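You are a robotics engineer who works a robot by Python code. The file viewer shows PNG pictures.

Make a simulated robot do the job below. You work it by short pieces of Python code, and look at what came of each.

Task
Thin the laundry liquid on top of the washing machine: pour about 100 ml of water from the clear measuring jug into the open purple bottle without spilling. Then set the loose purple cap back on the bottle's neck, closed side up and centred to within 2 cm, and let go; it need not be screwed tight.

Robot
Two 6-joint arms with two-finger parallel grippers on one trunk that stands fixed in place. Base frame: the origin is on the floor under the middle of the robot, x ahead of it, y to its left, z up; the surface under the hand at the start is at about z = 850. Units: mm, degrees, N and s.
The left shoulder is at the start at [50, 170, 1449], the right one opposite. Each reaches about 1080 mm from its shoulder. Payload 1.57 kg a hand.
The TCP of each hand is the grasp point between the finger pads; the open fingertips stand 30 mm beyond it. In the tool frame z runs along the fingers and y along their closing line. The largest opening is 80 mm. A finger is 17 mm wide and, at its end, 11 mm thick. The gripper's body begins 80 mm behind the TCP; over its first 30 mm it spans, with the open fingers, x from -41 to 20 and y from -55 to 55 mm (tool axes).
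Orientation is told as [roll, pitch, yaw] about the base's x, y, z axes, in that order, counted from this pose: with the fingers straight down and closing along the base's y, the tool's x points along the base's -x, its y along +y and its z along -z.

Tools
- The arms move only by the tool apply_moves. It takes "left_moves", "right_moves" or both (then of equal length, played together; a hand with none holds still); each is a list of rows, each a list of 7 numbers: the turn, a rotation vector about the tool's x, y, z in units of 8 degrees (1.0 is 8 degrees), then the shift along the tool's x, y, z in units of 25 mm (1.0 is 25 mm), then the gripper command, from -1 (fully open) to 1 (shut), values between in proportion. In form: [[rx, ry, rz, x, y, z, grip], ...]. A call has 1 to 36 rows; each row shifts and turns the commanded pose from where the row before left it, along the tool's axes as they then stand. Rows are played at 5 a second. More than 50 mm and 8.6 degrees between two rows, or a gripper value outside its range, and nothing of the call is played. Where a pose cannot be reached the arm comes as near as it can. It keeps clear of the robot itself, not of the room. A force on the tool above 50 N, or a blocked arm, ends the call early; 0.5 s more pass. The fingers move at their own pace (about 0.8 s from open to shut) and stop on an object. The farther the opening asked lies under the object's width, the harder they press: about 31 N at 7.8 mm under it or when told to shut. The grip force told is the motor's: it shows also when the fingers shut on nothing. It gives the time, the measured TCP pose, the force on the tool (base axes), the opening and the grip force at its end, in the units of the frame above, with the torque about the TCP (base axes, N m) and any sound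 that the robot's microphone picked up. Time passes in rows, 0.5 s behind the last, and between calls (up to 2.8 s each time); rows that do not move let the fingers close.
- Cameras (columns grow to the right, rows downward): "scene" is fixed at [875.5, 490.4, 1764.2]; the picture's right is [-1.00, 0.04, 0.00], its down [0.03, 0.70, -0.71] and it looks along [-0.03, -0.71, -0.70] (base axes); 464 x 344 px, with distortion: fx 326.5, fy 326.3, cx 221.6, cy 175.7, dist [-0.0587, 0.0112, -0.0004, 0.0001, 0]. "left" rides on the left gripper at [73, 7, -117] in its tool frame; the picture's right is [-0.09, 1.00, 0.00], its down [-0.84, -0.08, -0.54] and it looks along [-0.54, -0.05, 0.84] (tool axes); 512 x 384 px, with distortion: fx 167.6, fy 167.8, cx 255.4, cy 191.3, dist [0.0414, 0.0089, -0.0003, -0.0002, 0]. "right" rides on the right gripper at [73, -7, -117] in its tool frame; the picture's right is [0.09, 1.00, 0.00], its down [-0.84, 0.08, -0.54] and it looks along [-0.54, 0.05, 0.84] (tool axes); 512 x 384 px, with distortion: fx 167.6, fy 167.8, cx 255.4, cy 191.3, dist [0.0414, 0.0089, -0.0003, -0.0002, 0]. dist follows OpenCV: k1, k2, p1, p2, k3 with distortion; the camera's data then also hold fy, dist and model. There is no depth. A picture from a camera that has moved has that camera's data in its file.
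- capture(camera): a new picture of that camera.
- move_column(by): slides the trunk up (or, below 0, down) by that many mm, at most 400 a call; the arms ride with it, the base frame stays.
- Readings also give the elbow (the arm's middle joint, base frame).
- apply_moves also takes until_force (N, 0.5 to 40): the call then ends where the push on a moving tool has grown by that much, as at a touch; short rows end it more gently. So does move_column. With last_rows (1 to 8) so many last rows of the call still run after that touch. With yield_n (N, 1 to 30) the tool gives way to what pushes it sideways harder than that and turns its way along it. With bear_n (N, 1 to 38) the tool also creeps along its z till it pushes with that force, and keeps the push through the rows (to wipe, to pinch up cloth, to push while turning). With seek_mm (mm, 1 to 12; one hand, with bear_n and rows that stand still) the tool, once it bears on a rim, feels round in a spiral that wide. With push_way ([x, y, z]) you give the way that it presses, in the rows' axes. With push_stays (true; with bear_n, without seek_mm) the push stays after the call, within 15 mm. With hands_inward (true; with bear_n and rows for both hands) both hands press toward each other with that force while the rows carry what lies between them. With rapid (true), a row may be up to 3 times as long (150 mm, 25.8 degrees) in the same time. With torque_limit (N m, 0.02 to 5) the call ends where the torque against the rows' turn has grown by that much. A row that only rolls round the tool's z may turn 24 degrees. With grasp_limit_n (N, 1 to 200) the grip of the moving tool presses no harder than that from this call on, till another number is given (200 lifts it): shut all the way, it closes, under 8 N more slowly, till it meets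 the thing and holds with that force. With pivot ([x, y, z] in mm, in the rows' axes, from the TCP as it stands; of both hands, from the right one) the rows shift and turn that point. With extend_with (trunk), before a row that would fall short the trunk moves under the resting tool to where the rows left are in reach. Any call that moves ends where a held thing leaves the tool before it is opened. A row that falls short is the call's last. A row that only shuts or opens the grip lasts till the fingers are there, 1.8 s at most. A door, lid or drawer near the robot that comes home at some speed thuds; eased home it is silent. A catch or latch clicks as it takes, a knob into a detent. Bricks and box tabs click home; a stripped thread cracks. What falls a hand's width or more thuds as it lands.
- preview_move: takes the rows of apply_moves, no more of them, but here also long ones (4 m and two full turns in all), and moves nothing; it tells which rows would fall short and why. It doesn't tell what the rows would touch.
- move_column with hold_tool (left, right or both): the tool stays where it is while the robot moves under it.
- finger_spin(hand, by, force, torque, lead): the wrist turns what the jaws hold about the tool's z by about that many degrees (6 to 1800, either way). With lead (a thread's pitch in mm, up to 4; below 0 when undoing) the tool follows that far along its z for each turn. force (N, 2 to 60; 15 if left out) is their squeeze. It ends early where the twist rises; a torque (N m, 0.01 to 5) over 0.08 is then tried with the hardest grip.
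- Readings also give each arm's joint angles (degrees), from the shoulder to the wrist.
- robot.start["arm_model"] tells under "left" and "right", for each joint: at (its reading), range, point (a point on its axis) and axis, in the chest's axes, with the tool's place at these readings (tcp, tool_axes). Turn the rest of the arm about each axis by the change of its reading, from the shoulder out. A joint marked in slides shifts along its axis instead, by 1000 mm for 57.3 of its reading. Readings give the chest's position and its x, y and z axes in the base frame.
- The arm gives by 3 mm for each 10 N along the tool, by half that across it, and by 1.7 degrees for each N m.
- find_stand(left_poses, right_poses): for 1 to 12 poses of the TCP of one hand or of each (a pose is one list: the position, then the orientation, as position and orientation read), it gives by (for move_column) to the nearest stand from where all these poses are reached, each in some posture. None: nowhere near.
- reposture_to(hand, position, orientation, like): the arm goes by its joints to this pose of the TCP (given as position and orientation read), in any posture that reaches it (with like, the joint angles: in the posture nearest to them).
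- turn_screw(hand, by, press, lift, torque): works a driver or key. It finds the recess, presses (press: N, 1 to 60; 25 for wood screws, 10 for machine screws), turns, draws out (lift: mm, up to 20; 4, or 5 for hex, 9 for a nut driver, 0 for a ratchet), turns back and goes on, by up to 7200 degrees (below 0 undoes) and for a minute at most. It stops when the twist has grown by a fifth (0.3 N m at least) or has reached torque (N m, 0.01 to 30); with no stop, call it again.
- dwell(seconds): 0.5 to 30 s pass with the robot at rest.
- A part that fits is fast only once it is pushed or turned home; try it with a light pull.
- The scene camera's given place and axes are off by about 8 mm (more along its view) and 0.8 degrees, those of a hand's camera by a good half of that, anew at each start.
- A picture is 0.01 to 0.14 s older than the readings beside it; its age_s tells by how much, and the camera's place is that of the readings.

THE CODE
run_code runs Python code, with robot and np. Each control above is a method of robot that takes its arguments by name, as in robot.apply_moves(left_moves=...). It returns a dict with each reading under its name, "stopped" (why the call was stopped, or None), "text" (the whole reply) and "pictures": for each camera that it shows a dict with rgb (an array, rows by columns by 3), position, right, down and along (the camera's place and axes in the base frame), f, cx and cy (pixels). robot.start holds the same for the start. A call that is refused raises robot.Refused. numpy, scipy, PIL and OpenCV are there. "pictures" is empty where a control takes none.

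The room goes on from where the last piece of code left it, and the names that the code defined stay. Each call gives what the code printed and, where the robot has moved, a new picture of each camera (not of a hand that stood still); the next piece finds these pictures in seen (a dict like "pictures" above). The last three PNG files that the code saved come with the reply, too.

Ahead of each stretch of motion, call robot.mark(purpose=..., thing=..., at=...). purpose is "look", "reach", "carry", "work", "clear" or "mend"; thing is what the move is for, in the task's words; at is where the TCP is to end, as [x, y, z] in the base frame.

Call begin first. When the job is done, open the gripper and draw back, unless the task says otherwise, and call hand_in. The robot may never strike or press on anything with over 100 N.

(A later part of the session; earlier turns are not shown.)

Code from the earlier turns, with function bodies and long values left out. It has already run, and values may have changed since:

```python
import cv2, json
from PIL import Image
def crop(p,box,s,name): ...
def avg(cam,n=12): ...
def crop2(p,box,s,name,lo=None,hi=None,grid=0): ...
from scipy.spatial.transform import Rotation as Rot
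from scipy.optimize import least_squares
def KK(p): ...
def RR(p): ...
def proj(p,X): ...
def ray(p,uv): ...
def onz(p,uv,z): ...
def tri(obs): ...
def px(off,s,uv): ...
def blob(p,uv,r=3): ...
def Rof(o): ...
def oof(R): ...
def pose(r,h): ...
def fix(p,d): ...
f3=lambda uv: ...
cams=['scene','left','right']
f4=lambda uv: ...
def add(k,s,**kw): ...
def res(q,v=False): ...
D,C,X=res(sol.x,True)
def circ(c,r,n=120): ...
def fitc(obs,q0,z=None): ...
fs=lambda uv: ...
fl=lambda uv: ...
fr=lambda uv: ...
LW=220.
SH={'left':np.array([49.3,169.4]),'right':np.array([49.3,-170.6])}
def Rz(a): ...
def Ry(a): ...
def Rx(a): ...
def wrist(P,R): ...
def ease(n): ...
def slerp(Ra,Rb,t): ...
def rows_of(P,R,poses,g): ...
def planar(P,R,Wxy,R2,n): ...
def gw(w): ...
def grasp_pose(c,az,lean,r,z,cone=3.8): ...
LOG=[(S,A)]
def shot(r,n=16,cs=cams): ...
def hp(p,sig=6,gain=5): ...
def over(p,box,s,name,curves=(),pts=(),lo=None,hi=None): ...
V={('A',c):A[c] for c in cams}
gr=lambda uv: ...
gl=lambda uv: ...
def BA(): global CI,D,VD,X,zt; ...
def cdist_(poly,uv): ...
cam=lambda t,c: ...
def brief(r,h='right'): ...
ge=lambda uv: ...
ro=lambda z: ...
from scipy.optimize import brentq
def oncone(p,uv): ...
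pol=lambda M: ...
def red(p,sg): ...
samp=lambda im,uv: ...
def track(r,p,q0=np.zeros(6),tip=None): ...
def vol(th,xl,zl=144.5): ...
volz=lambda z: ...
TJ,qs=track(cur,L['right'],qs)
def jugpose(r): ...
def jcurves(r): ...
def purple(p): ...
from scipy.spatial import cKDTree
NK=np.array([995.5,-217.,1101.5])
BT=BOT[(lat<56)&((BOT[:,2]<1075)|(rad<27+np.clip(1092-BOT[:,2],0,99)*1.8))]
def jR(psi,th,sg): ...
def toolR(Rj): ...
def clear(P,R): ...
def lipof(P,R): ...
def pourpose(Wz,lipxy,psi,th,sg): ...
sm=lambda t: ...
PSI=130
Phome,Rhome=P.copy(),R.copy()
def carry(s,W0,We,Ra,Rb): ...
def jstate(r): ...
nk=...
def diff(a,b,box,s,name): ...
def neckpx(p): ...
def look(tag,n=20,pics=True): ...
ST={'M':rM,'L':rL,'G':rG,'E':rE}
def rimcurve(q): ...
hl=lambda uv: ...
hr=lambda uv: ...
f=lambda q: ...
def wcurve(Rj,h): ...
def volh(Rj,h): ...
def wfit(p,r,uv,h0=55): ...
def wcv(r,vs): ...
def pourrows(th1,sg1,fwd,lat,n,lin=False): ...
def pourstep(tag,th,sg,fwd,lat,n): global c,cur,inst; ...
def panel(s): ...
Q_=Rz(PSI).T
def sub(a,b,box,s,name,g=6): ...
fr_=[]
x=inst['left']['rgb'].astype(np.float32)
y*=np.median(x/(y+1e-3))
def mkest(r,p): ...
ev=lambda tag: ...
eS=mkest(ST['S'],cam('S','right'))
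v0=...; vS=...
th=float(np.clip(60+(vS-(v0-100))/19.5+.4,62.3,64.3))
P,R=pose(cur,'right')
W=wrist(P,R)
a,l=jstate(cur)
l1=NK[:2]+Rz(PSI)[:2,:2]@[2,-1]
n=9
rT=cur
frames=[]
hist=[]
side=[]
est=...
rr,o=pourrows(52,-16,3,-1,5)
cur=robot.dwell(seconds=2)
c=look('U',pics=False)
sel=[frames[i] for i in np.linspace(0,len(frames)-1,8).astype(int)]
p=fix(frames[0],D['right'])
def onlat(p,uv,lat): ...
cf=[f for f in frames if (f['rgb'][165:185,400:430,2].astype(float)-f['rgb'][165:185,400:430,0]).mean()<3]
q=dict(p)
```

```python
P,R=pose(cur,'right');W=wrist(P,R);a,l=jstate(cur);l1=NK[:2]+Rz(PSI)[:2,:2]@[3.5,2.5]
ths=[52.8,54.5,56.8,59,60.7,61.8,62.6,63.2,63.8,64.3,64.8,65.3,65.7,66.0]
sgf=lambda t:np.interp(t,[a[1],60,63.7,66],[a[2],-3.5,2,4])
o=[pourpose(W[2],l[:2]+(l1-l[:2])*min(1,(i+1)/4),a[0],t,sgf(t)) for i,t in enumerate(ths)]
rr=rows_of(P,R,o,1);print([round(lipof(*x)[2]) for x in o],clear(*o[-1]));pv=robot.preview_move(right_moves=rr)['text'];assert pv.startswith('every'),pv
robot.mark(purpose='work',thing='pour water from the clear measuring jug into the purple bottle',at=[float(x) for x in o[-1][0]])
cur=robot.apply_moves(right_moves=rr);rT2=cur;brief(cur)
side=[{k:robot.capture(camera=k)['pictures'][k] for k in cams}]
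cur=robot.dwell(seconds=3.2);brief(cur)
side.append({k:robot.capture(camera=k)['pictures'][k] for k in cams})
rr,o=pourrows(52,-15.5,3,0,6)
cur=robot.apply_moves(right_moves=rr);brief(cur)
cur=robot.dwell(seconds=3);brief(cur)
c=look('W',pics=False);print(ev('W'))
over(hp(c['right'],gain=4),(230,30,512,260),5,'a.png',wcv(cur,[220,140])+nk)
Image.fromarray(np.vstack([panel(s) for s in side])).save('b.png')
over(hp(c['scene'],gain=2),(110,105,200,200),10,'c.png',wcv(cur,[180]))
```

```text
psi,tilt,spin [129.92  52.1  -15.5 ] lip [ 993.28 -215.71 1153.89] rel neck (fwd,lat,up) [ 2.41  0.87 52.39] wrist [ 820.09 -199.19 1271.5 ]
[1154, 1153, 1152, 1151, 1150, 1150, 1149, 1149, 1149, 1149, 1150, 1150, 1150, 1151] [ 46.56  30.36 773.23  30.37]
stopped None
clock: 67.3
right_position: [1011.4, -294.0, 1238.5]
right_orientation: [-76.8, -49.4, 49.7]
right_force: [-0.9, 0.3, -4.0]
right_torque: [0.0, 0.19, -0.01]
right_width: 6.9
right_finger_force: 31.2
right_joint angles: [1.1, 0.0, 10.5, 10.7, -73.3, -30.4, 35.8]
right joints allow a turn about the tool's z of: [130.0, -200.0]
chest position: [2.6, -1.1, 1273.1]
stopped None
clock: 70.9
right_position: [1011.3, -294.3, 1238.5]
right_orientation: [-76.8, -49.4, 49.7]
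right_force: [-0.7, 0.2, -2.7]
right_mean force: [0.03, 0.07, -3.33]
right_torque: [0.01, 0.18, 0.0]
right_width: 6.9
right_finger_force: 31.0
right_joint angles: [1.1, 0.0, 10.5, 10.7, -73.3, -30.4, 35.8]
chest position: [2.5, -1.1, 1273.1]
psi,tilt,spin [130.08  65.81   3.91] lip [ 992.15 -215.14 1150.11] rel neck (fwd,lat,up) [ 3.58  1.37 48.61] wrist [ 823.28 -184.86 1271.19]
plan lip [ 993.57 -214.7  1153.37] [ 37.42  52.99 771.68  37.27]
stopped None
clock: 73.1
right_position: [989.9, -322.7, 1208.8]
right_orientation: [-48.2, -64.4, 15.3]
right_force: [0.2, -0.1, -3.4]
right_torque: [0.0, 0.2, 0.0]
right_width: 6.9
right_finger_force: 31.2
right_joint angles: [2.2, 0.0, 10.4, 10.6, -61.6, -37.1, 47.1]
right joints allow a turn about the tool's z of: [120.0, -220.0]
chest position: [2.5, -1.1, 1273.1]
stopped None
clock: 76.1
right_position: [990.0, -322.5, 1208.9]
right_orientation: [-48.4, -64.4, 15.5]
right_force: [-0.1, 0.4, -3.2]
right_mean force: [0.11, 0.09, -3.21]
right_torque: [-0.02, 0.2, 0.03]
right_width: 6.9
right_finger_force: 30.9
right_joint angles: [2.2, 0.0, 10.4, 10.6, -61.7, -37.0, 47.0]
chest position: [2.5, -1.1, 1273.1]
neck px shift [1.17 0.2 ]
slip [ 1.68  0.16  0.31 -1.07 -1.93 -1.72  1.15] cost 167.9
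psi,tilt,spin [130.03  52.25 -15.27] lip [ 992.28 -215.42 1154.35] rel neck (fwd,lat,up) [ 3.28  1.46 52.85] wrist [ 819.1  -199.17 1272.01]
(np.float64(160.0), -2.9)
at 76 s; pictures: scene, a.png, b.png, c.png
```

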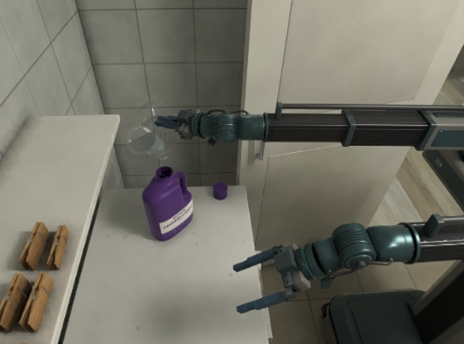

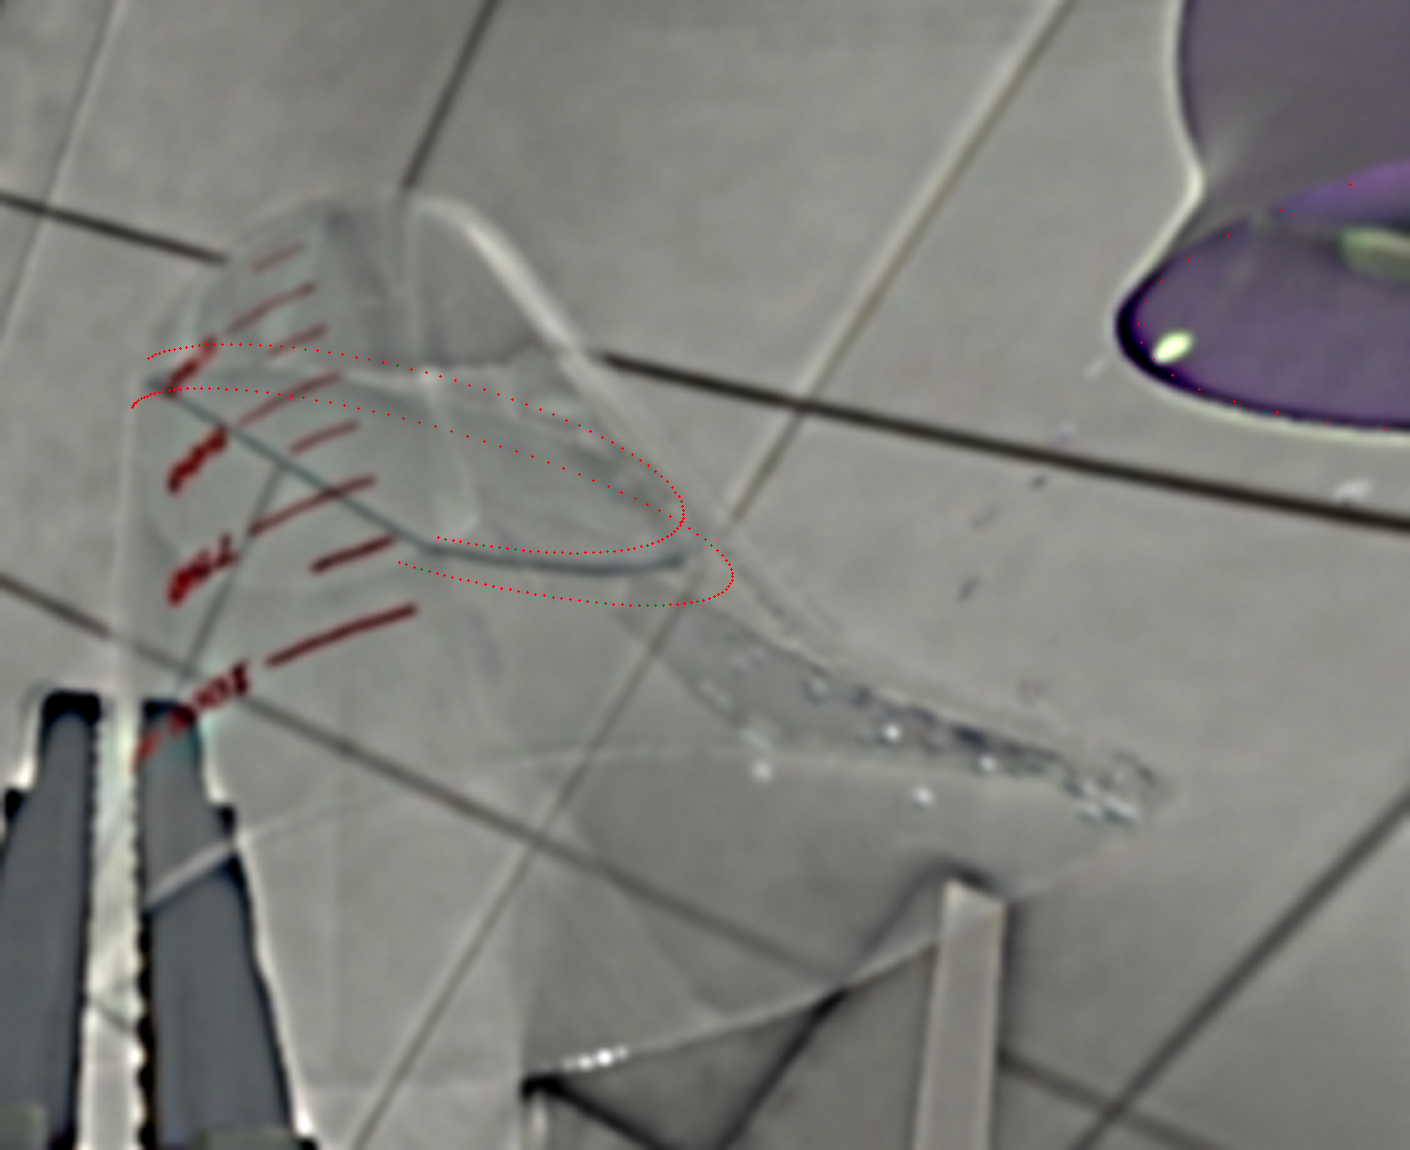

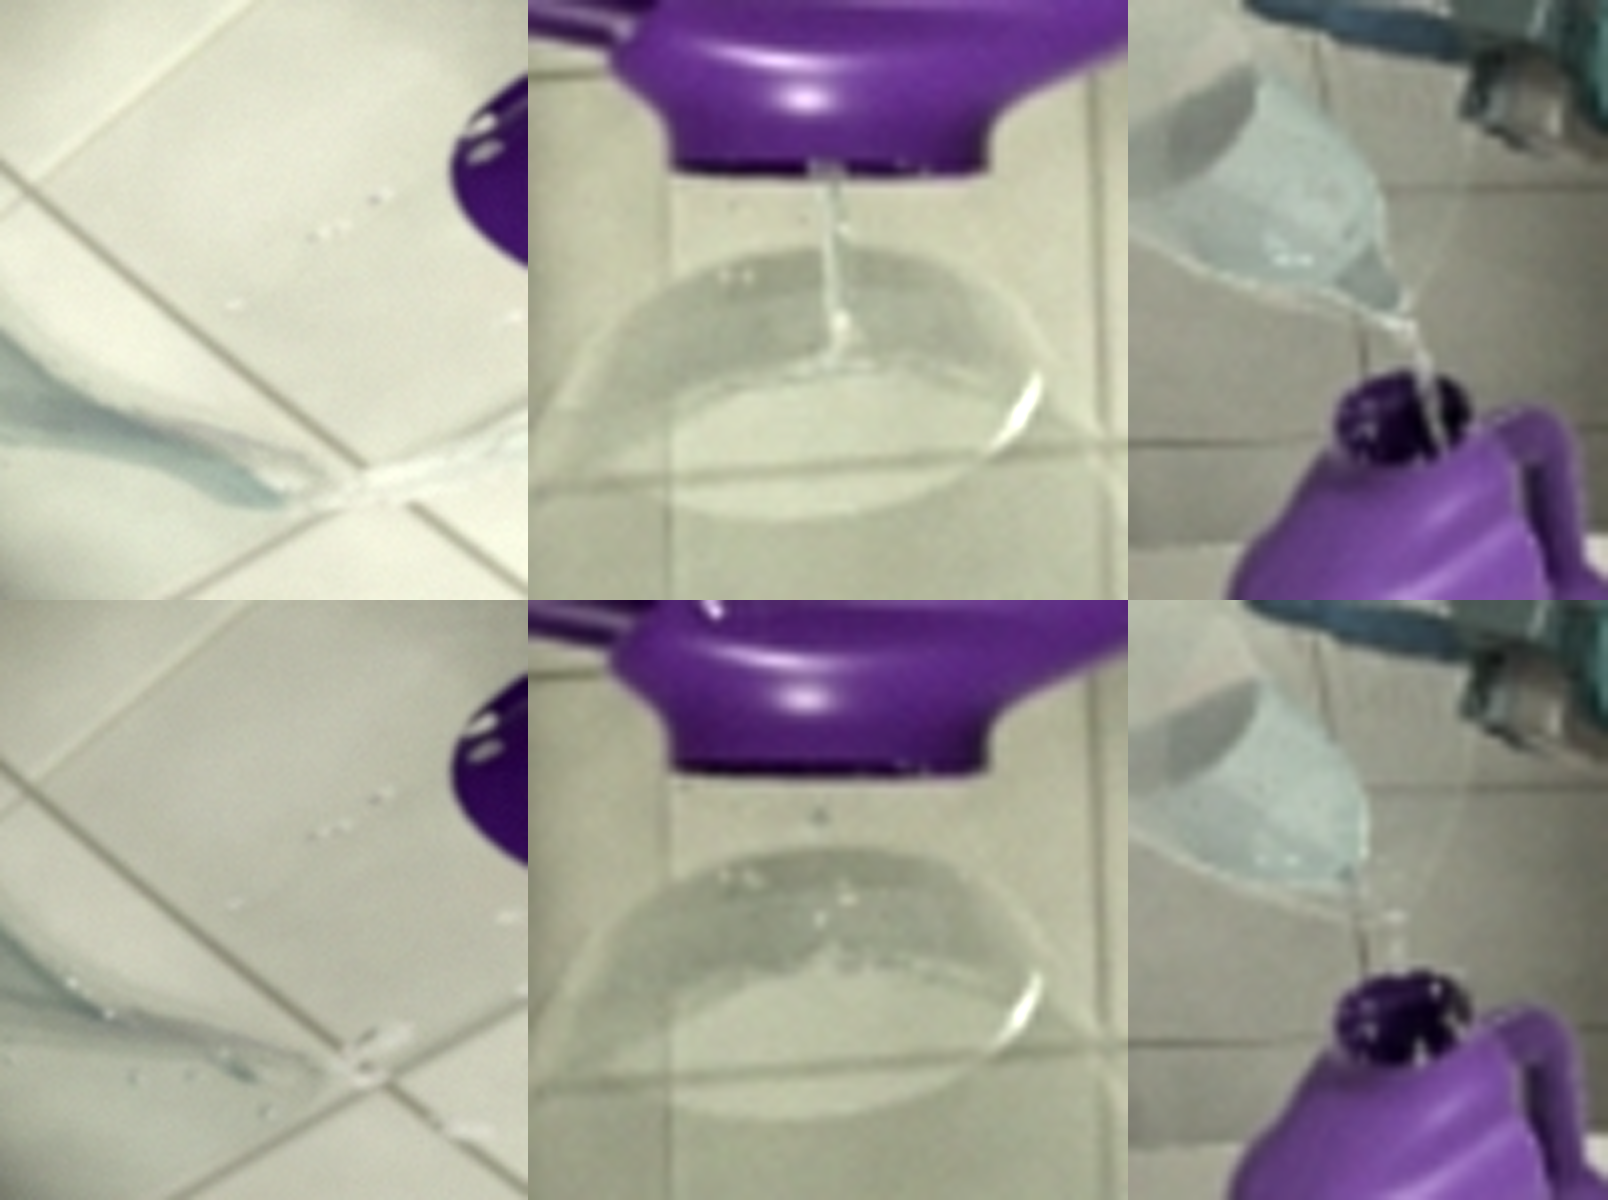

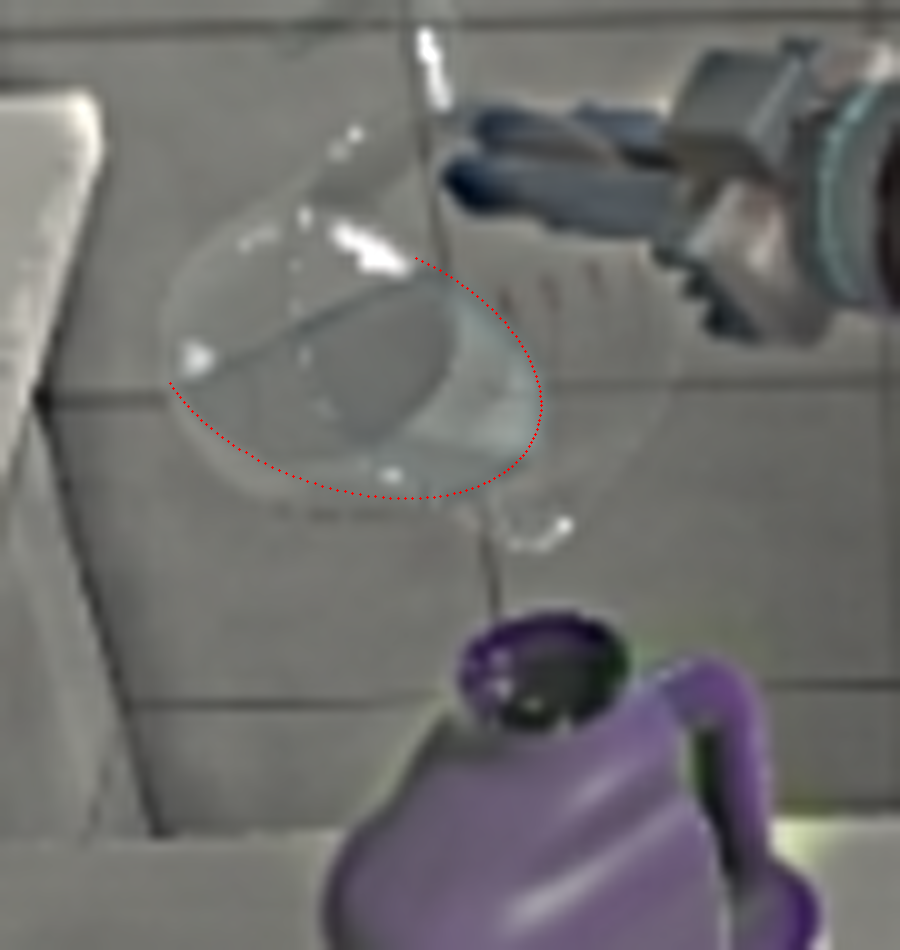

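```python
h=wfit(cam('W','right'),ST['W'],hr([(440,551),(500,563),(560,569),(620,570),(680,561)]),7)
BT2=np.r_[BT,np.concatenate([circ([NK[0],NK[1],z],26,60) for z in np.arange(1102,1139,3.)])];tree=cKDTree(BT2)
P,R=pose(cur,'right');W1=wrist(P,R);Wh=np.r_[wrist(Phome,Rhome)[:2]+[0,1.2],W1[2]]
def carry2(s,W0,We,Ra,Rb,a=(16,-75),b=(115,-15),kk=.95):
    c1=W0+[*a,0];c2=We+[*b,0]
    W=(1-s)**3*W0+3*s*(1-s)**2*c1+3*s*s*(1-s)*c2+s**3*We
    k=1-(1-np.clip(s/kk,0,1))**2
    f=lambda k,m:toolR(jR(155.4+(PSI-155.4)*m,52*k,-15.3*k))
    Rt=f(k,sm((s-.3)/.7));Rt=Rt@slerp(f(0,0).T@Ra,f(1,1).T@Rb,s)
    return W+LW*Rt[:,2],Rt
for a_,b_,kk in[((16,-75),(115,-15),.95),((20,-85),(120,-30),.95),((22,-90),(130,-30),1.),((20,-85),(120,-30),.85)]:
    path=[carry2(1-s,Wh,W1,Rhome,R,a_,b_,kk) for s in ease(60)];cl=np.array([clear(*p) for p in path]);print(cl[::3,0].round(),cl.min(0),cl.max(0))
```

```text
level [9.62] [1128.3] vol 168.1115516328824 [-0.   0.1 -0.1 -0.2  0.2]
[  7.   8.   9.  11.  13.  15.  19.  18.  12.  13.  15.  26.  48.  64.  79.  98. 104. 112. 120. 125.] [  7.3   21.83 770.62  30.22] [125.51 105.66 870.04  65.51]
[  7.   8.  10.  12.  14.  16.  21.  19.   9.   9.  10.  18.  40.  59.  74.  94. 102. 111. 119. 124.] [  7.31  24.42 770.63  29.85] [125.51 105.66 871.44  65.51]
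[  7.   8.  10.  12.  13.  16.  21.  16.   7.   7.   9.  16.  39.  57.  73.  93. 101. 111. 119. 124.] [  5.58  29.36 770.65  30.58] [125.51 105.66 873.78  65.51]
[  7.   8.  10.  12.  14.  19.  26.  19.   4.   3.   4.  15.  37.  57.  74.  92. 102. 111. 119. 124.] [  2.03  15.47 770.63  28.22] [125.51 105.66 871.44  65.51]
at 76 s; pictures: none, as the robot has not moved
```

```python
from scipy.optimize import minimize
HP=np.array([[x,y,z] for x in(-41,-10,20) for y in(-55,-25,0,25,55) for z in(-80,-110,-140)]+[[x,y,z] for x in(55,70,90,110) for y in(-30,-7,15) for z in(-100,-120,-140,-160)]+[[x,y,-220] for x in(-45,45) for y in(-55,55)])
fo=lambda psi,th,sg:toolR(jR(psi,th,sg))
Ea=fo(155.4,0,0).T@Rhome;Eb=fo(PSI,52,-15.3).T@R
def back(s,q):
    c1=Wh+[q[0],q[1],0];c2=W1+[q[2],q[3],0];b=np.array([(1-s)**3,3*s*(1-s)**2,3*s*s*(1-s),s**3])
    W=b@np.array([Wh,c1,c2,W1])
    Rt=fo(b@[155.4,q[4],q[5],PSI],b@[0,q[6],q[7],52],b@[0,q[8],q[9],-15.3])@slerp(Ea,Eb,s)
    return W+LW*Rt[:,2],Rt
q0=np.array([16,-75,115,-15,150,130,36,52,-10,-16.]);sc=np.array([30,30,30,30,12,12,10,4,10,8.]);ss=np.linspace(.1,.96,26)
def cost(x):
    q=q0+x*sc;cl=np.array([clear(*back(s,q)) for s in ss]);want=np.minimum(27,7+(1-ss)*170)
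    return np.r_[np.clip(want-cl[:,0],0,None)/2,np.clip(32-cl[:,1],0,None)/2,np.clip(cl[:,2]-880,0,None),np.clip(25-cl[:,3],0,None),x]
s=least_squares(cost,np.zeros(10),diff_step=None,max_nfev=25);qb=q0+s.x*sc;print(qb,s.cost)
path=[back(1-s,qb) for s in ease(28)]
for p_,r_ in path:print(clear(p_,r_),lipof(p_,r_),round(np.degrees(np.arccos((r_@TJ[1])[2,2])),1))
rr=rows_of(P,R,path,1);print(np.abs(rr).max(0));print(robot.preview_move(right_moves=rr)['text'])
```

```text
[ -7.22 -66.6   90.91  -5.22 149.13 123.81  39.71  58.03 -13.49 -32.68] 23.583178633397015
[  7.97  52.09 771.35  37.24] [ 993.57 -215.94 1154.83] 52.3
[ 10.43  50.9  774.24  37.48] [ 997.23 -217.32 1156.16] 52.5
[ 13.51  49.45 778.74  37.86] [1002.83 -219.12 1158.14] 52.8
[ 17.04  47.87 784.48  38.31] [1009.86 -220.75 1160.5 ] 53.1
[ 20.47  46.61 791.11  38.8 ] [1017.8  -221.54 1162.91] 53.3
[ 23.54  45.02 798.26  39.25] [1026.14 -220.81 1165.05] 53.4
[ 25.9   42.54 805.58  39.6 ] [1034.42 -217.94 1166.57] 53.4
[ 27.6   39.18 812.77  39.79] [1042.22 -212.4  1167.15] 53.1
[ 28.87  35.37 819.6   39.81] [1049.15 -203.82 1166.55] 52.5
[ 27.35  31.94 825.89  39.65] [1054.82 -192.   1164.59] 51.5
[ 24.67  30.1  831.54  39.34] [1058.88 -176.91 1161.18] 50.2
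[ 21.11  32.28 836.52  38.98] [1060.97 -158.72 1156.38] 48.4
[ 21.53  33.64 840.84  38.69] [1060.75 -137.8  1150.33] 46.3
[ 24.52  27.87 844.56  38.6 ] [1057.96 -114.67 1143.3 ] 43.7
[ 32.87  40.51 847.78  38.88] [1052.44  -90.   1135.65] 40.7
[ 27.95  55.26 850.58  39.67] [1044.18  -64.53 1127.8 ] 37.3
[ 26.6   63.53 853.08  41.03] [1033.38  -39.06 1120.23] 33.7
[ 35.69  68.67 855.35  42.97] [1020.39  -14.34 1113.38] 29.8
[ 48.18  76.11 857.47  45.43] [1005.77    8.98 1107.62] 25.8
[ 64.93  80.59 859.47  48.26] [ 990.2    30.38 1103.21] 21.7
[ 85.1   86.25 861.38  51.31] [ 974.42   49.5  1100.28] 17.6
[ 98.99  90.93 863.18  54.4 ] [ 959.18   66.11 1098.77] 13.8
[104.5   94.18 864.84  57.37] [ 945.15   80.15 1098.51] 10.2
[110.77  97.62 866.33  60.05] [ 932.91   91.6  1099.16] 7.0
[116.61 100.81 867.59  62.31] [ 922.9   100.51 1100.32] 4.4
[121.31 103.39 868.55  64.04] [ 915.46  106.9  1101.58] 2.4
[124.41 105.07 869.17  65.13] [ 910.83  110.78 1102.53] 1.2
[125.51 105.66 869.38  65.51] [ 909.24  112.11 1102.89] 0.9
[0.5  0.4  0.24 0.44 1.11 0.18 1.  ]
every row is in reach
at 76 s; pictures: scene
```

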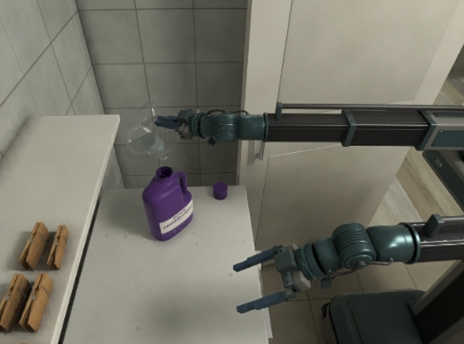

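```python
robot.mark(purpose='carry',thing='clear measuring jug',at=[990,28,964])
r=robot.apply_moves(right_moves=rr);brief(r)
assert r['stopped'] is None
cur=robot.move_column(by=float(964.3-r['right_position'][2]));brief(cur)
c=look('X',30,pics=False)
t,Rj=jugpose(cur);print(t,Rot.from_matrix(Rj).as_euler('xyz',degrees=True))
lv=[circ([t[0],t[1],zt+z],47.8+.0636*z,80) for z in(42.1,29)]
over(hp(c['right']),(230,50,400,200),7,'a.png',lv)
over(hp(c['left']),(165,70,255,185),10,'b.png',lv)
sub(V['A','scene'],V['X','scene'],(60,150,280,344),5,'c.png',4)
```

```text
stopped None
clock: 82.1
right_position: [990.4, 28.7, 1074.2]
right_orientation: [4.0, -25.6, 16.1]
right_force: [0.3, -0.1, -2.9]
right_torque: [-0.15, -0.06, 0.01]
right_width: 6.9
right_finger_force: 30.8
right_joint angles: [-10.4, 0.0, 13.3, 13.4, 7.0, -64.9, -8.0]
right joints allow a turn about the tool's z of: [180.0, -160.0]
chest position: [2.8, 0.3, 1274.4]
stopped the force on the tool passed its limit at 82 N (the readings are from after the stop); the commanded pose is now the measured one
clock: 84.0
right_position: [991.4, 27.9, 966.2]
right_orientation: [4.0, -25.6, 16.1]
right_force: [-0.4, -0.1, -3.0]
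right_torque: [-0.16, -0.03, 0.01]
right_width: 6.9
right_finger_force: 30.8
right_joint angles: [-10.4, 0.0, 13.3, 13.4, 7.0, -64.9, -8.0]
chest position: [2.7, -1.0, 1166.3]
stops so far: 1, the hardest at 82 N
stopped: the force on the tool passed its limit at 82 N (the readings are from after the stop); the commanded pose is now the measured one
neck px shift [1.47 0.44]
slip [ 1.04 -0.58  0.05 -0.83 -1.14 -1.72  0.93] cost 66.4
psi,tilt,spin [-151.69    1.41  -52.87] lip [910.94 112.16 995.73] rel neck (fwd,lat,up) [ 306.51 -146.81 -105.77] wrist [ 904.55  -13.14 1164.12]
[976.27  81.56 852.44] [ -1.13   0.85 155.43]
at 84 s; hardest force stop 82 N; pictures: scene, right, left, a.png, b.png, c.png
```

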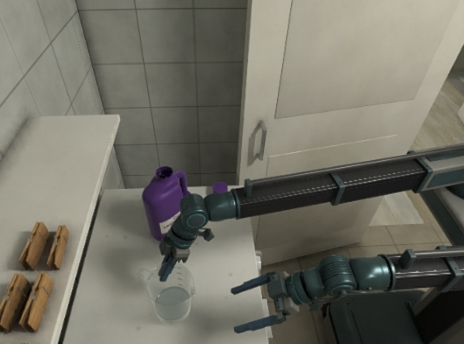

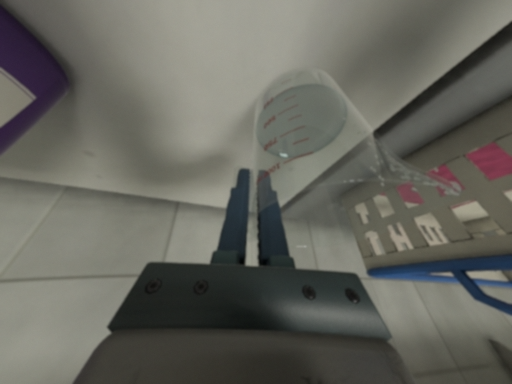

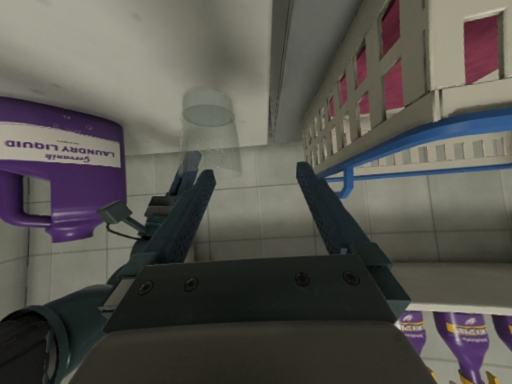

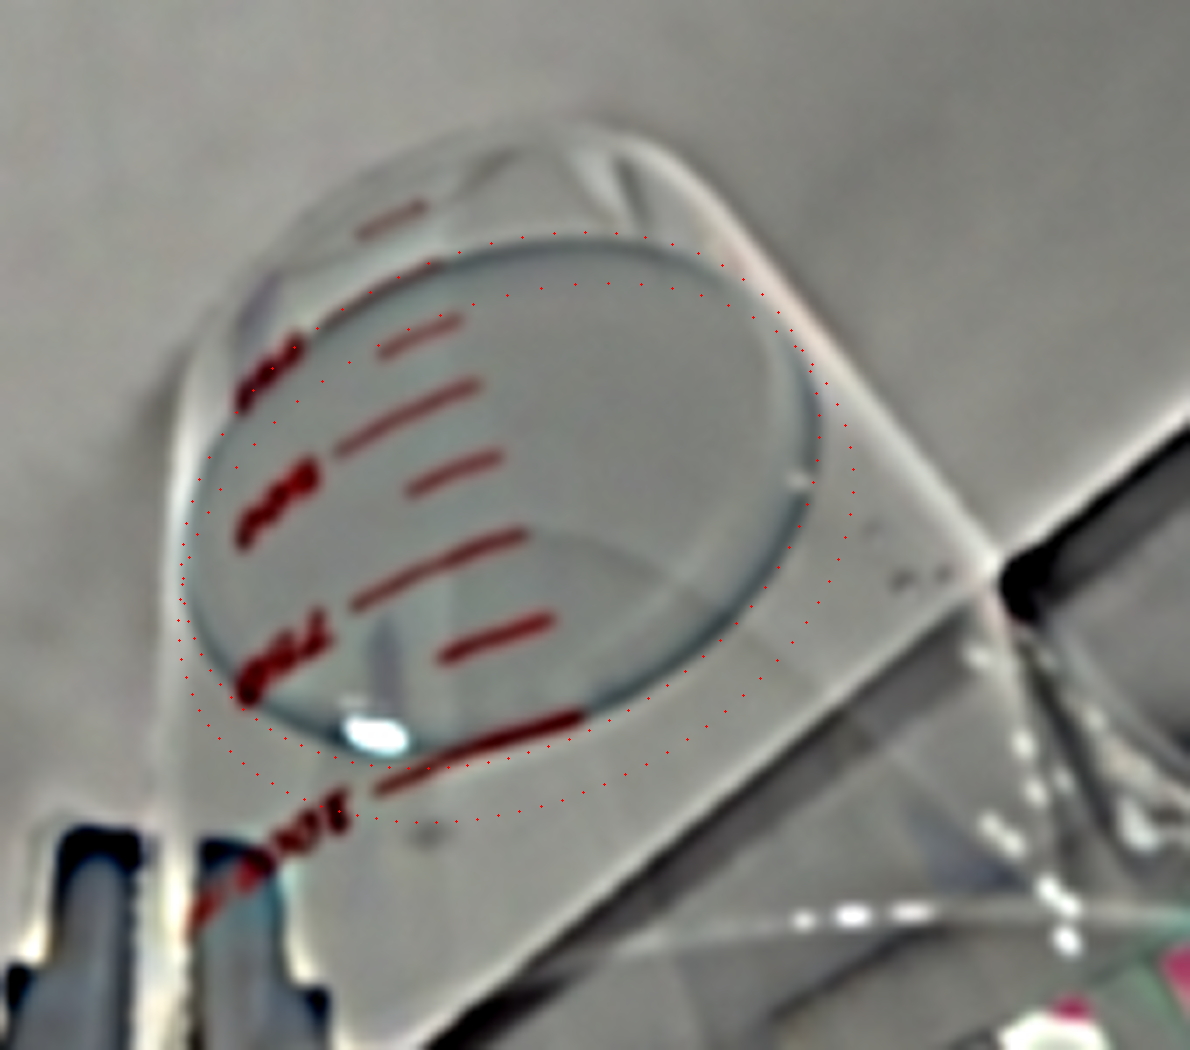

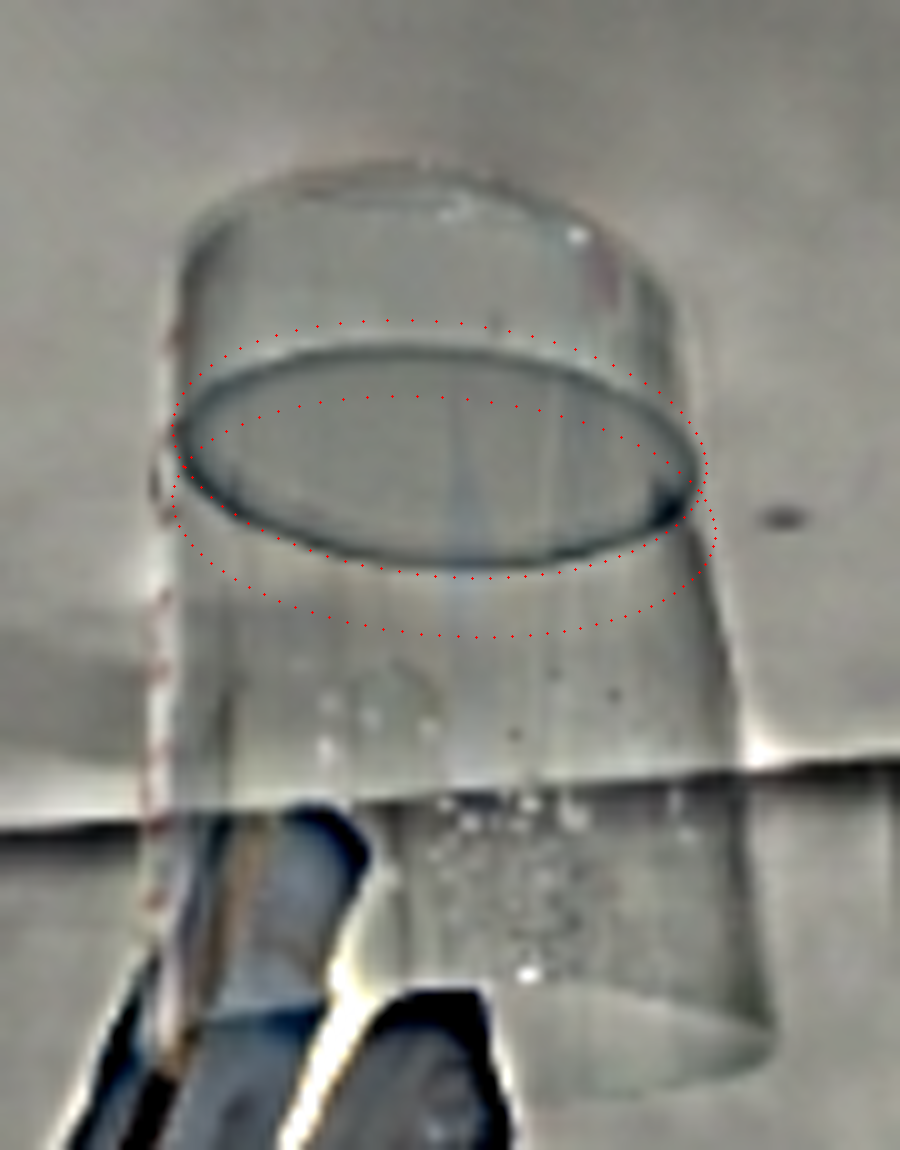

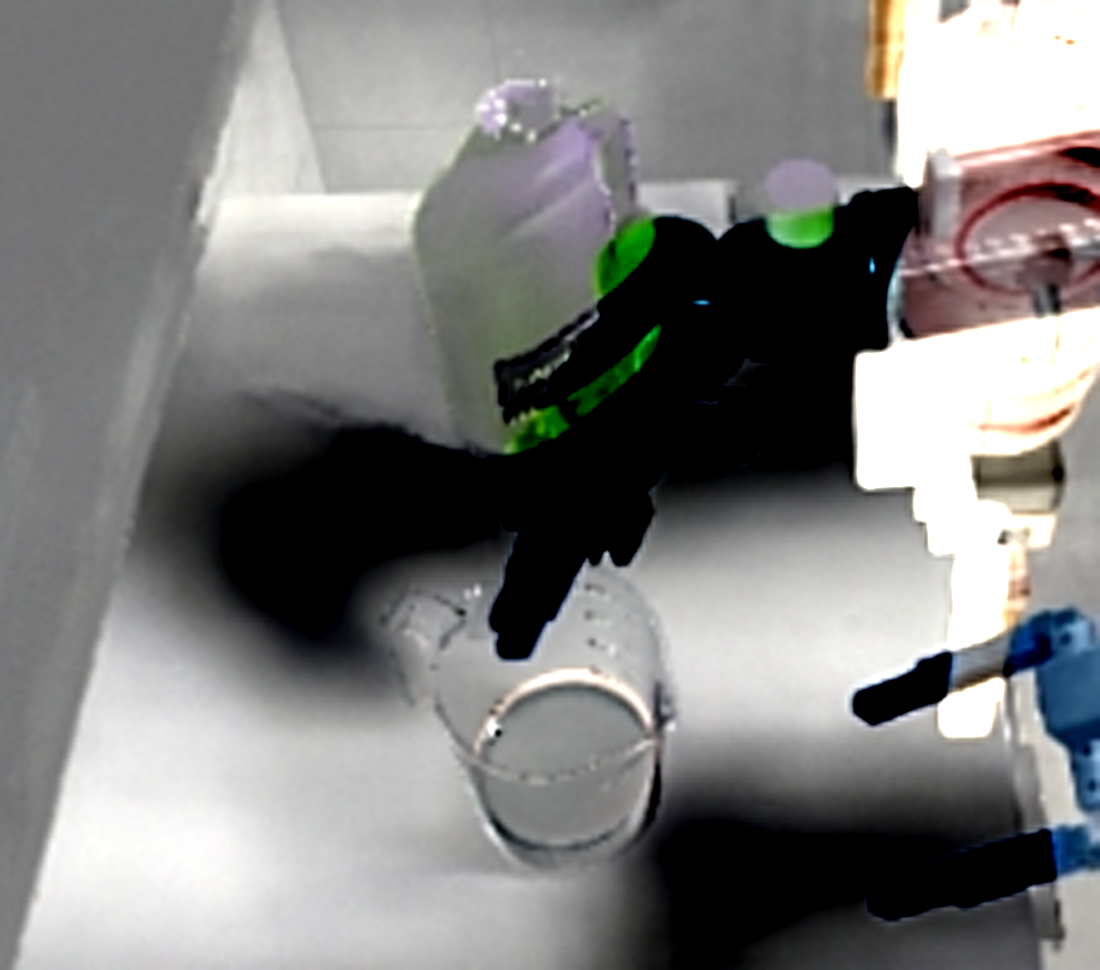

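```python
robot.mark(purpose='clear',thing='clear measuring jug',at=[991,28,1046])
cur=robot.apply_moves(right_moves=[[0,0,0,0,0,0,gw(36)]]);brief(cur)
Y=shot(cur,24);V.update({('Y',k):LOG[-1][1][k] for k in cams});ST['Y']=cur
lv=[circ([975,81.5,zt+z],47.8+.0636*z,80) for z in(42.1,28)]
over(hp(Y['right']),(230,50,400,200),7,'a.png',lv)
over(hp(Y['left']),(165,70,255,185),10,'b.png',lv)
assert cur['right_width']>30 and np.linalg.norm(cur['right_force'])<2.5
cur=robot.move_column(by=80);brief(cur)
CAP=np.array([820.7,-349.,887.5]);u=CAP[:2]-SH['right'];azc=np.degrees(np.arctan2(u[1],u[0]));u/=np.linalg.norm(u)
Rc=Rof([0,-20,azc]);Pc=np.r_[CAP[:2]-5.5*u,890];Wc=wrist(Pc,Rc)
P,R=pose(cur,'right');W=wrist(P,R);W2=np.r_[Wc[:2],W[2]];c1=np.array([755,-50,W[2]])
FP=np.array([[x,y,z] for x in(-9,9) for y in(-55,55) for z in(30,0,-40,-80)])
path=[]
for s in ease(16):
    Wt=(1-s)**2*W+2*s*(1-s)*c1+s*s*W2;Rt=slerp(R,Rc,s);path.append((Wt+LW*Rt[:,2],Rt))
cl=[tree.query(p_+np.r_[FP,HP]@r_.T)[0].min() for p_,r_ in path];print(np.round(cl))
rr=rows_of(P,R,path,-1);pv=robot.preview_move(right_moves=rr)['text'];print(pv,np.abs(rr).max(0))
assert min(cl)>35 and pv.startswith('every') and cur['stopped'] is None
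robot.mark(purpose='reach',thing='loose purple cap',at=[float(x) for x in Pc])
cur=robot.apply_moves(right_moves=rr);brief(cur)
Z=shot(cur,24);V.update({('Z',k):LOG[-1][1][k] for k in cams});ST['Z']=cur
over(Z['right'],(100,0,512,300),3,'c.png',[circ(CAP,27,60),circ([CAP[0],CAP[1],zt],27,60)]+nk,lo=0,hi=200)
```

```text
stopped None
clock: 85.2
right_position: [990.8, 28.3, 966.8]
right_orientation: [3.9, -25.1, 15.9]
right_force: [0.0, -0.1, 0.2]
right_mean force: [0.26, -0.18, -0.59]
right_torque: [0.02, 0.01, -0.02]
right_width: 35.7
right_finger_force: 0.0
right_joint angles: [-10.5, 0.0, 13.3, 13.5, 6.9, -65.4, -7.9]
right joints allow a turn about the tool's z of: [180.0, -160.0]
chest position: [2.3, -1.0, 1166.3]
stops so far: 1, the hardest at 82 N
stopped None
clock: 86.5
right_position: [991.0, 28.9, 1046.6]
right_orientation: [3.9, -25.2, 15.9]
right_force: [0.4, -0.2, 0.2]
right_torque: [-0.04, 0.01, -0.01]
right_width: 35.7
right_finger_force: 0.1
right_joint angles: [-10.5, 0.0, 13.3, 13.5, 6.9, -65.3, -7.9]
chest position: [3.0, 0.4, 1246.8]
stops so far: 1, the hardest at 82 N
[114. 111. 106.  98.  87.  78.  73.  63.  50.  60.  80.  67.  73.  84.  92.  95.]
every row is in reach [0.17 0.05 0.31 0.85 1.66 0.38 1.  ]
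stopped None
clock: 90.7
right_position: [815.9, -349.0, 1038.0]
right_orientation: [0.5, -20.1, -13.0]
right_force: [0.2, -0.1, -0.1]
right_torque: [-0.01, -0.01, 0.01]
right_width: 80.1
right_finger_force: 0.1
right_joint angles: [13.3, 0.0, 8.8, 8.9, 0.6, -69.8, -0.6]
right joints allow a turn about the tool's z of: [170.0, -170.0]
chest position: [1.9, -0.0, 1246.8]
stops so far: 1, the hardest at 82 N
at 91 s; pictures: scene, right, left, a.png, b.png, c.png
```

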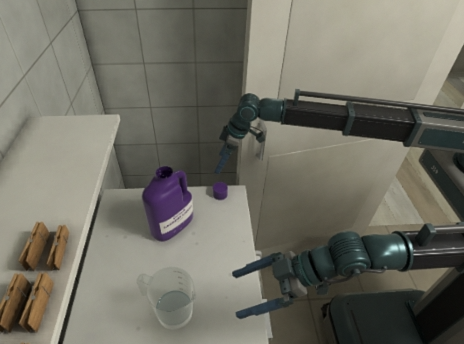

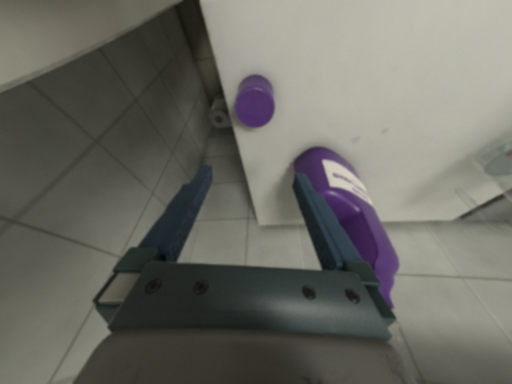

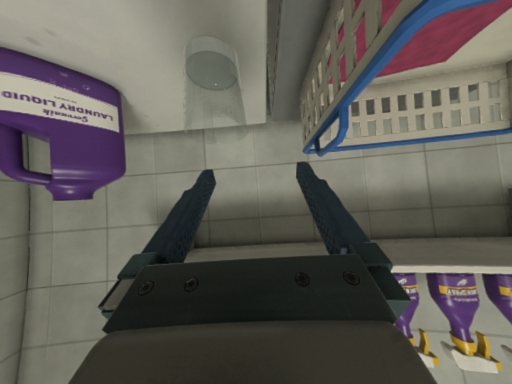

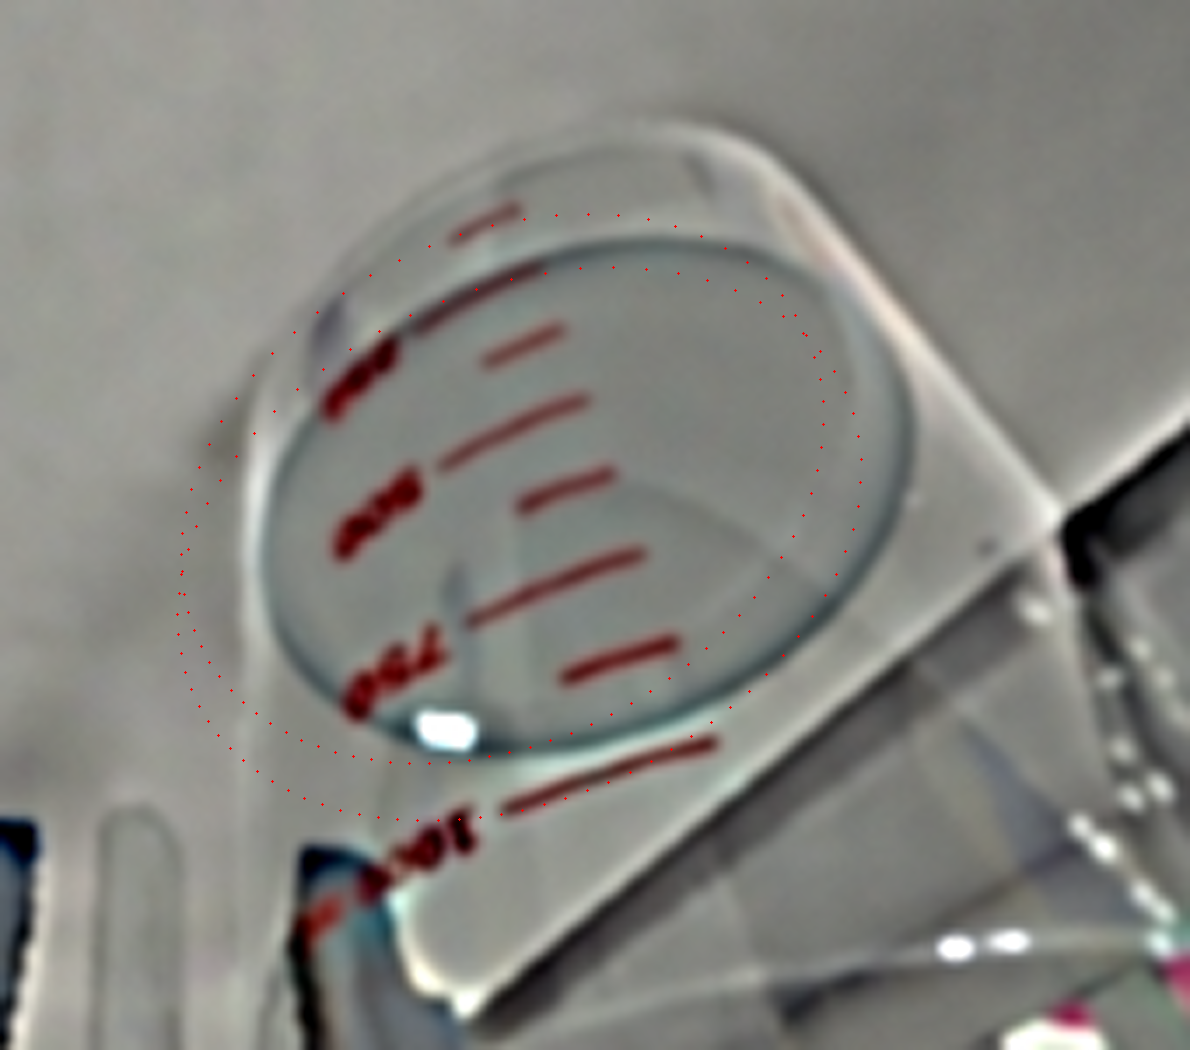

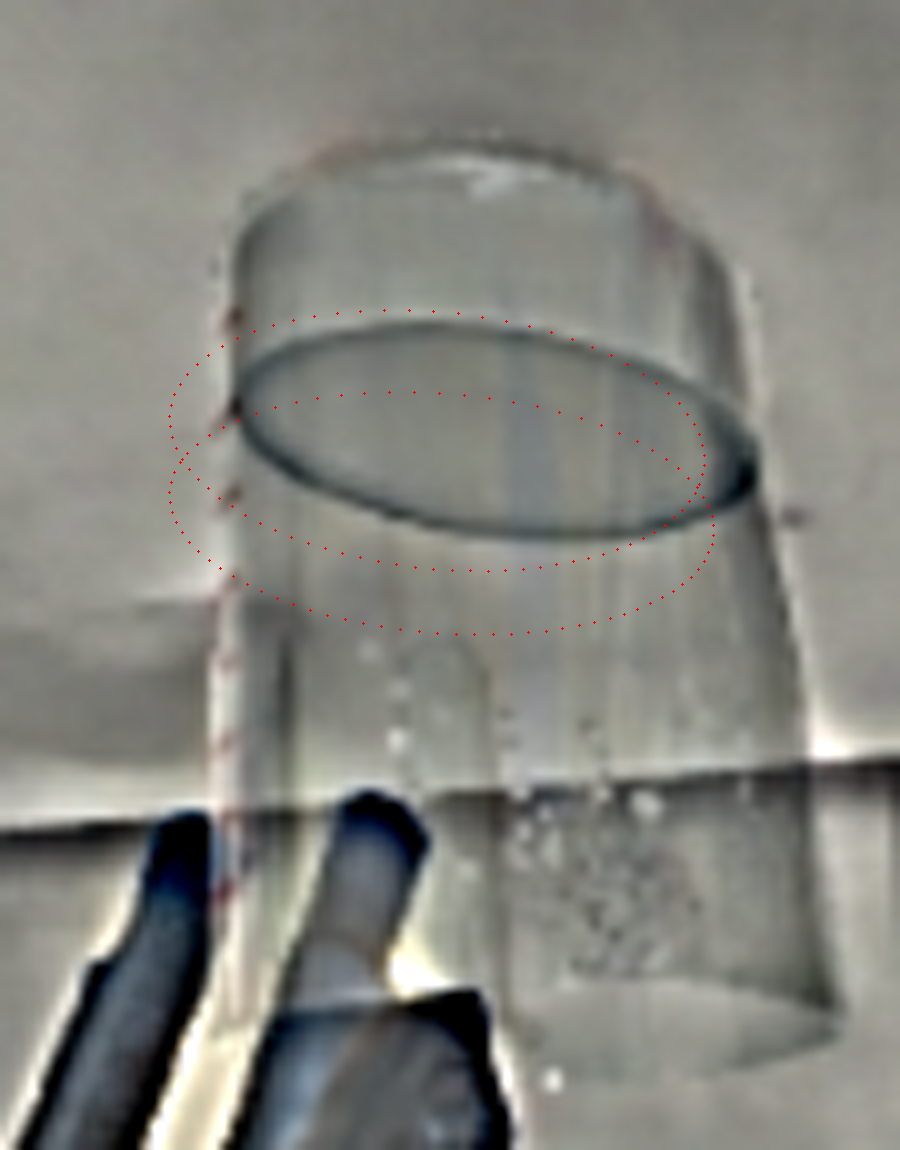

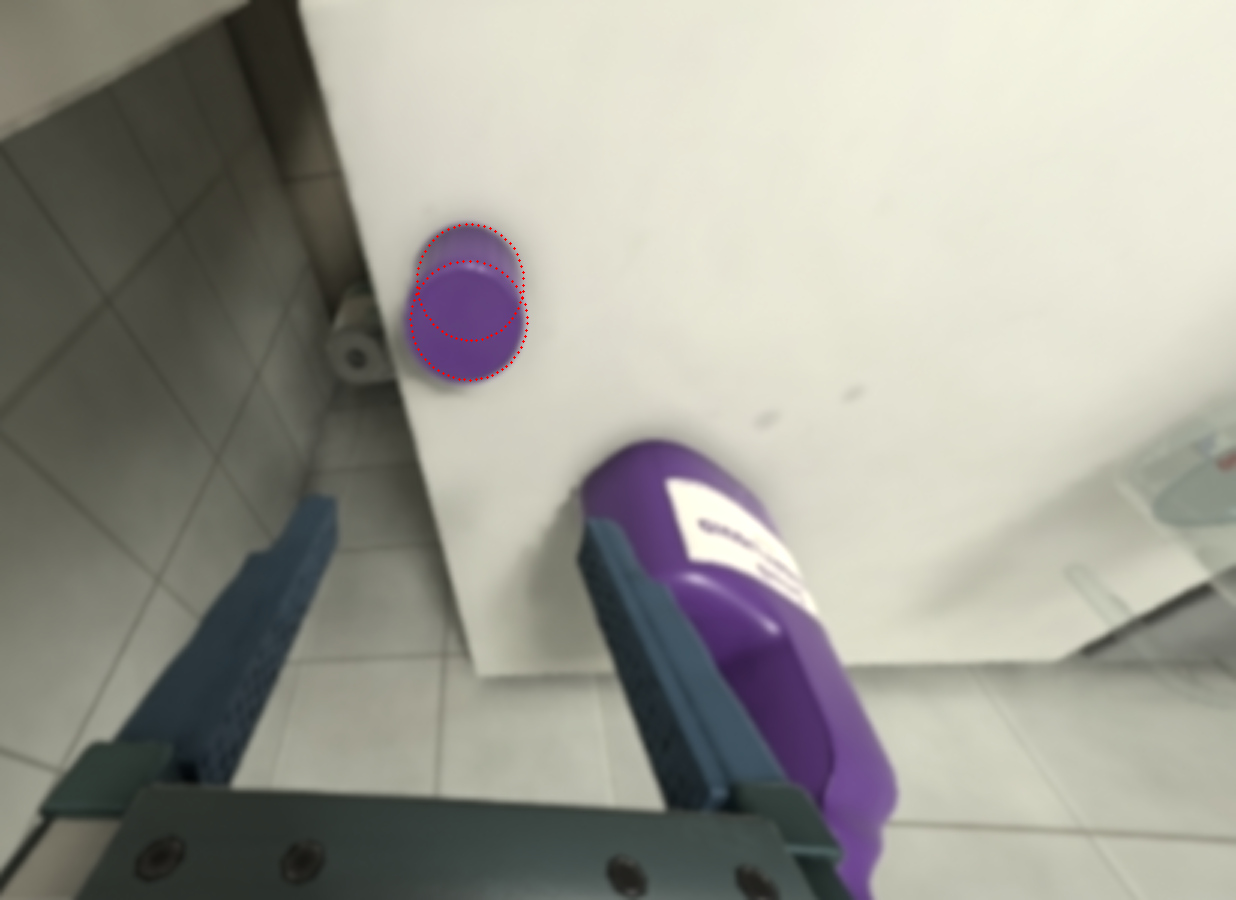

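```python
r=robot.move_column(by=float(893-cur['right_position'][2]));brief(r)
assert r['stopped'] is None
K0=shot(r,16);V.update({('K0',k):LOG[-1][1][k] for k in cams});ST['K0']=r
cur=robot.apply_moves(right_moves=[[0,0,0,0,0,0,1]]*2,grasp_limit_n=15);brief(cur)
K1=shot(cur,16);V.update({('K1',k):LOG[-1][1][k] for k in cams});ST['K1']=cur
cc=[circ(CAP,27,60),circ([CAP[0],CAP[1],zt],27,60)]
over(K0['right'],(170,110,350,280),6,'a.png',cc,lo=0,hi=200)
over(K1['right'],(170,110,350,280),6,'b.png',cc,lo=0,hi=200)
crop2(hp(K1['right'],gain=3),(240,120,512,330),5,'c.png')
```

```text
stopped None
clock: 92.7
right_position: [814.6, -348.7, 892.1]
right_orientation: [0.3, -20.2, -12.9]
right_force: [0.2, 0.5, 0.2]
right_torque: [0.0, -0.01, 0.04]
right_width: 80.1
right_finger_force: 0.0
right_joint angles: [13.3, 0.0, 8.8, 8.9, 0.5, -69.7, -0.6]
chest position: [1.4, 0.1, 1099.5]
stops so far: 1, the hardest at 82 N
stopped None
clock: 95.0
right_position: [814.8, -348.7, 892.7]
right_orientation: [0.3, -20.2, -12.9]
right_force: [0.1, 0.2, 1.0]
right_mean force: [0.02, 0.03, 0.33]
right_torque: [-0.01, 0.0, -0.01]
right_width: 56.5
right_finger_force: 14.5
right_joint angles: [13.3, 0.0, 8.8, 8.9, 0.6, -69.9, -0.6]
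right joints allow a turn about the tool's z of: [170.0, -170.0]
chest position: [1.9, -0.0, 1101.8]
stops so far: 1, the hardest at 82 N
at 95 s; pictures: scene, right, left, a.png, b.png, c.png
```

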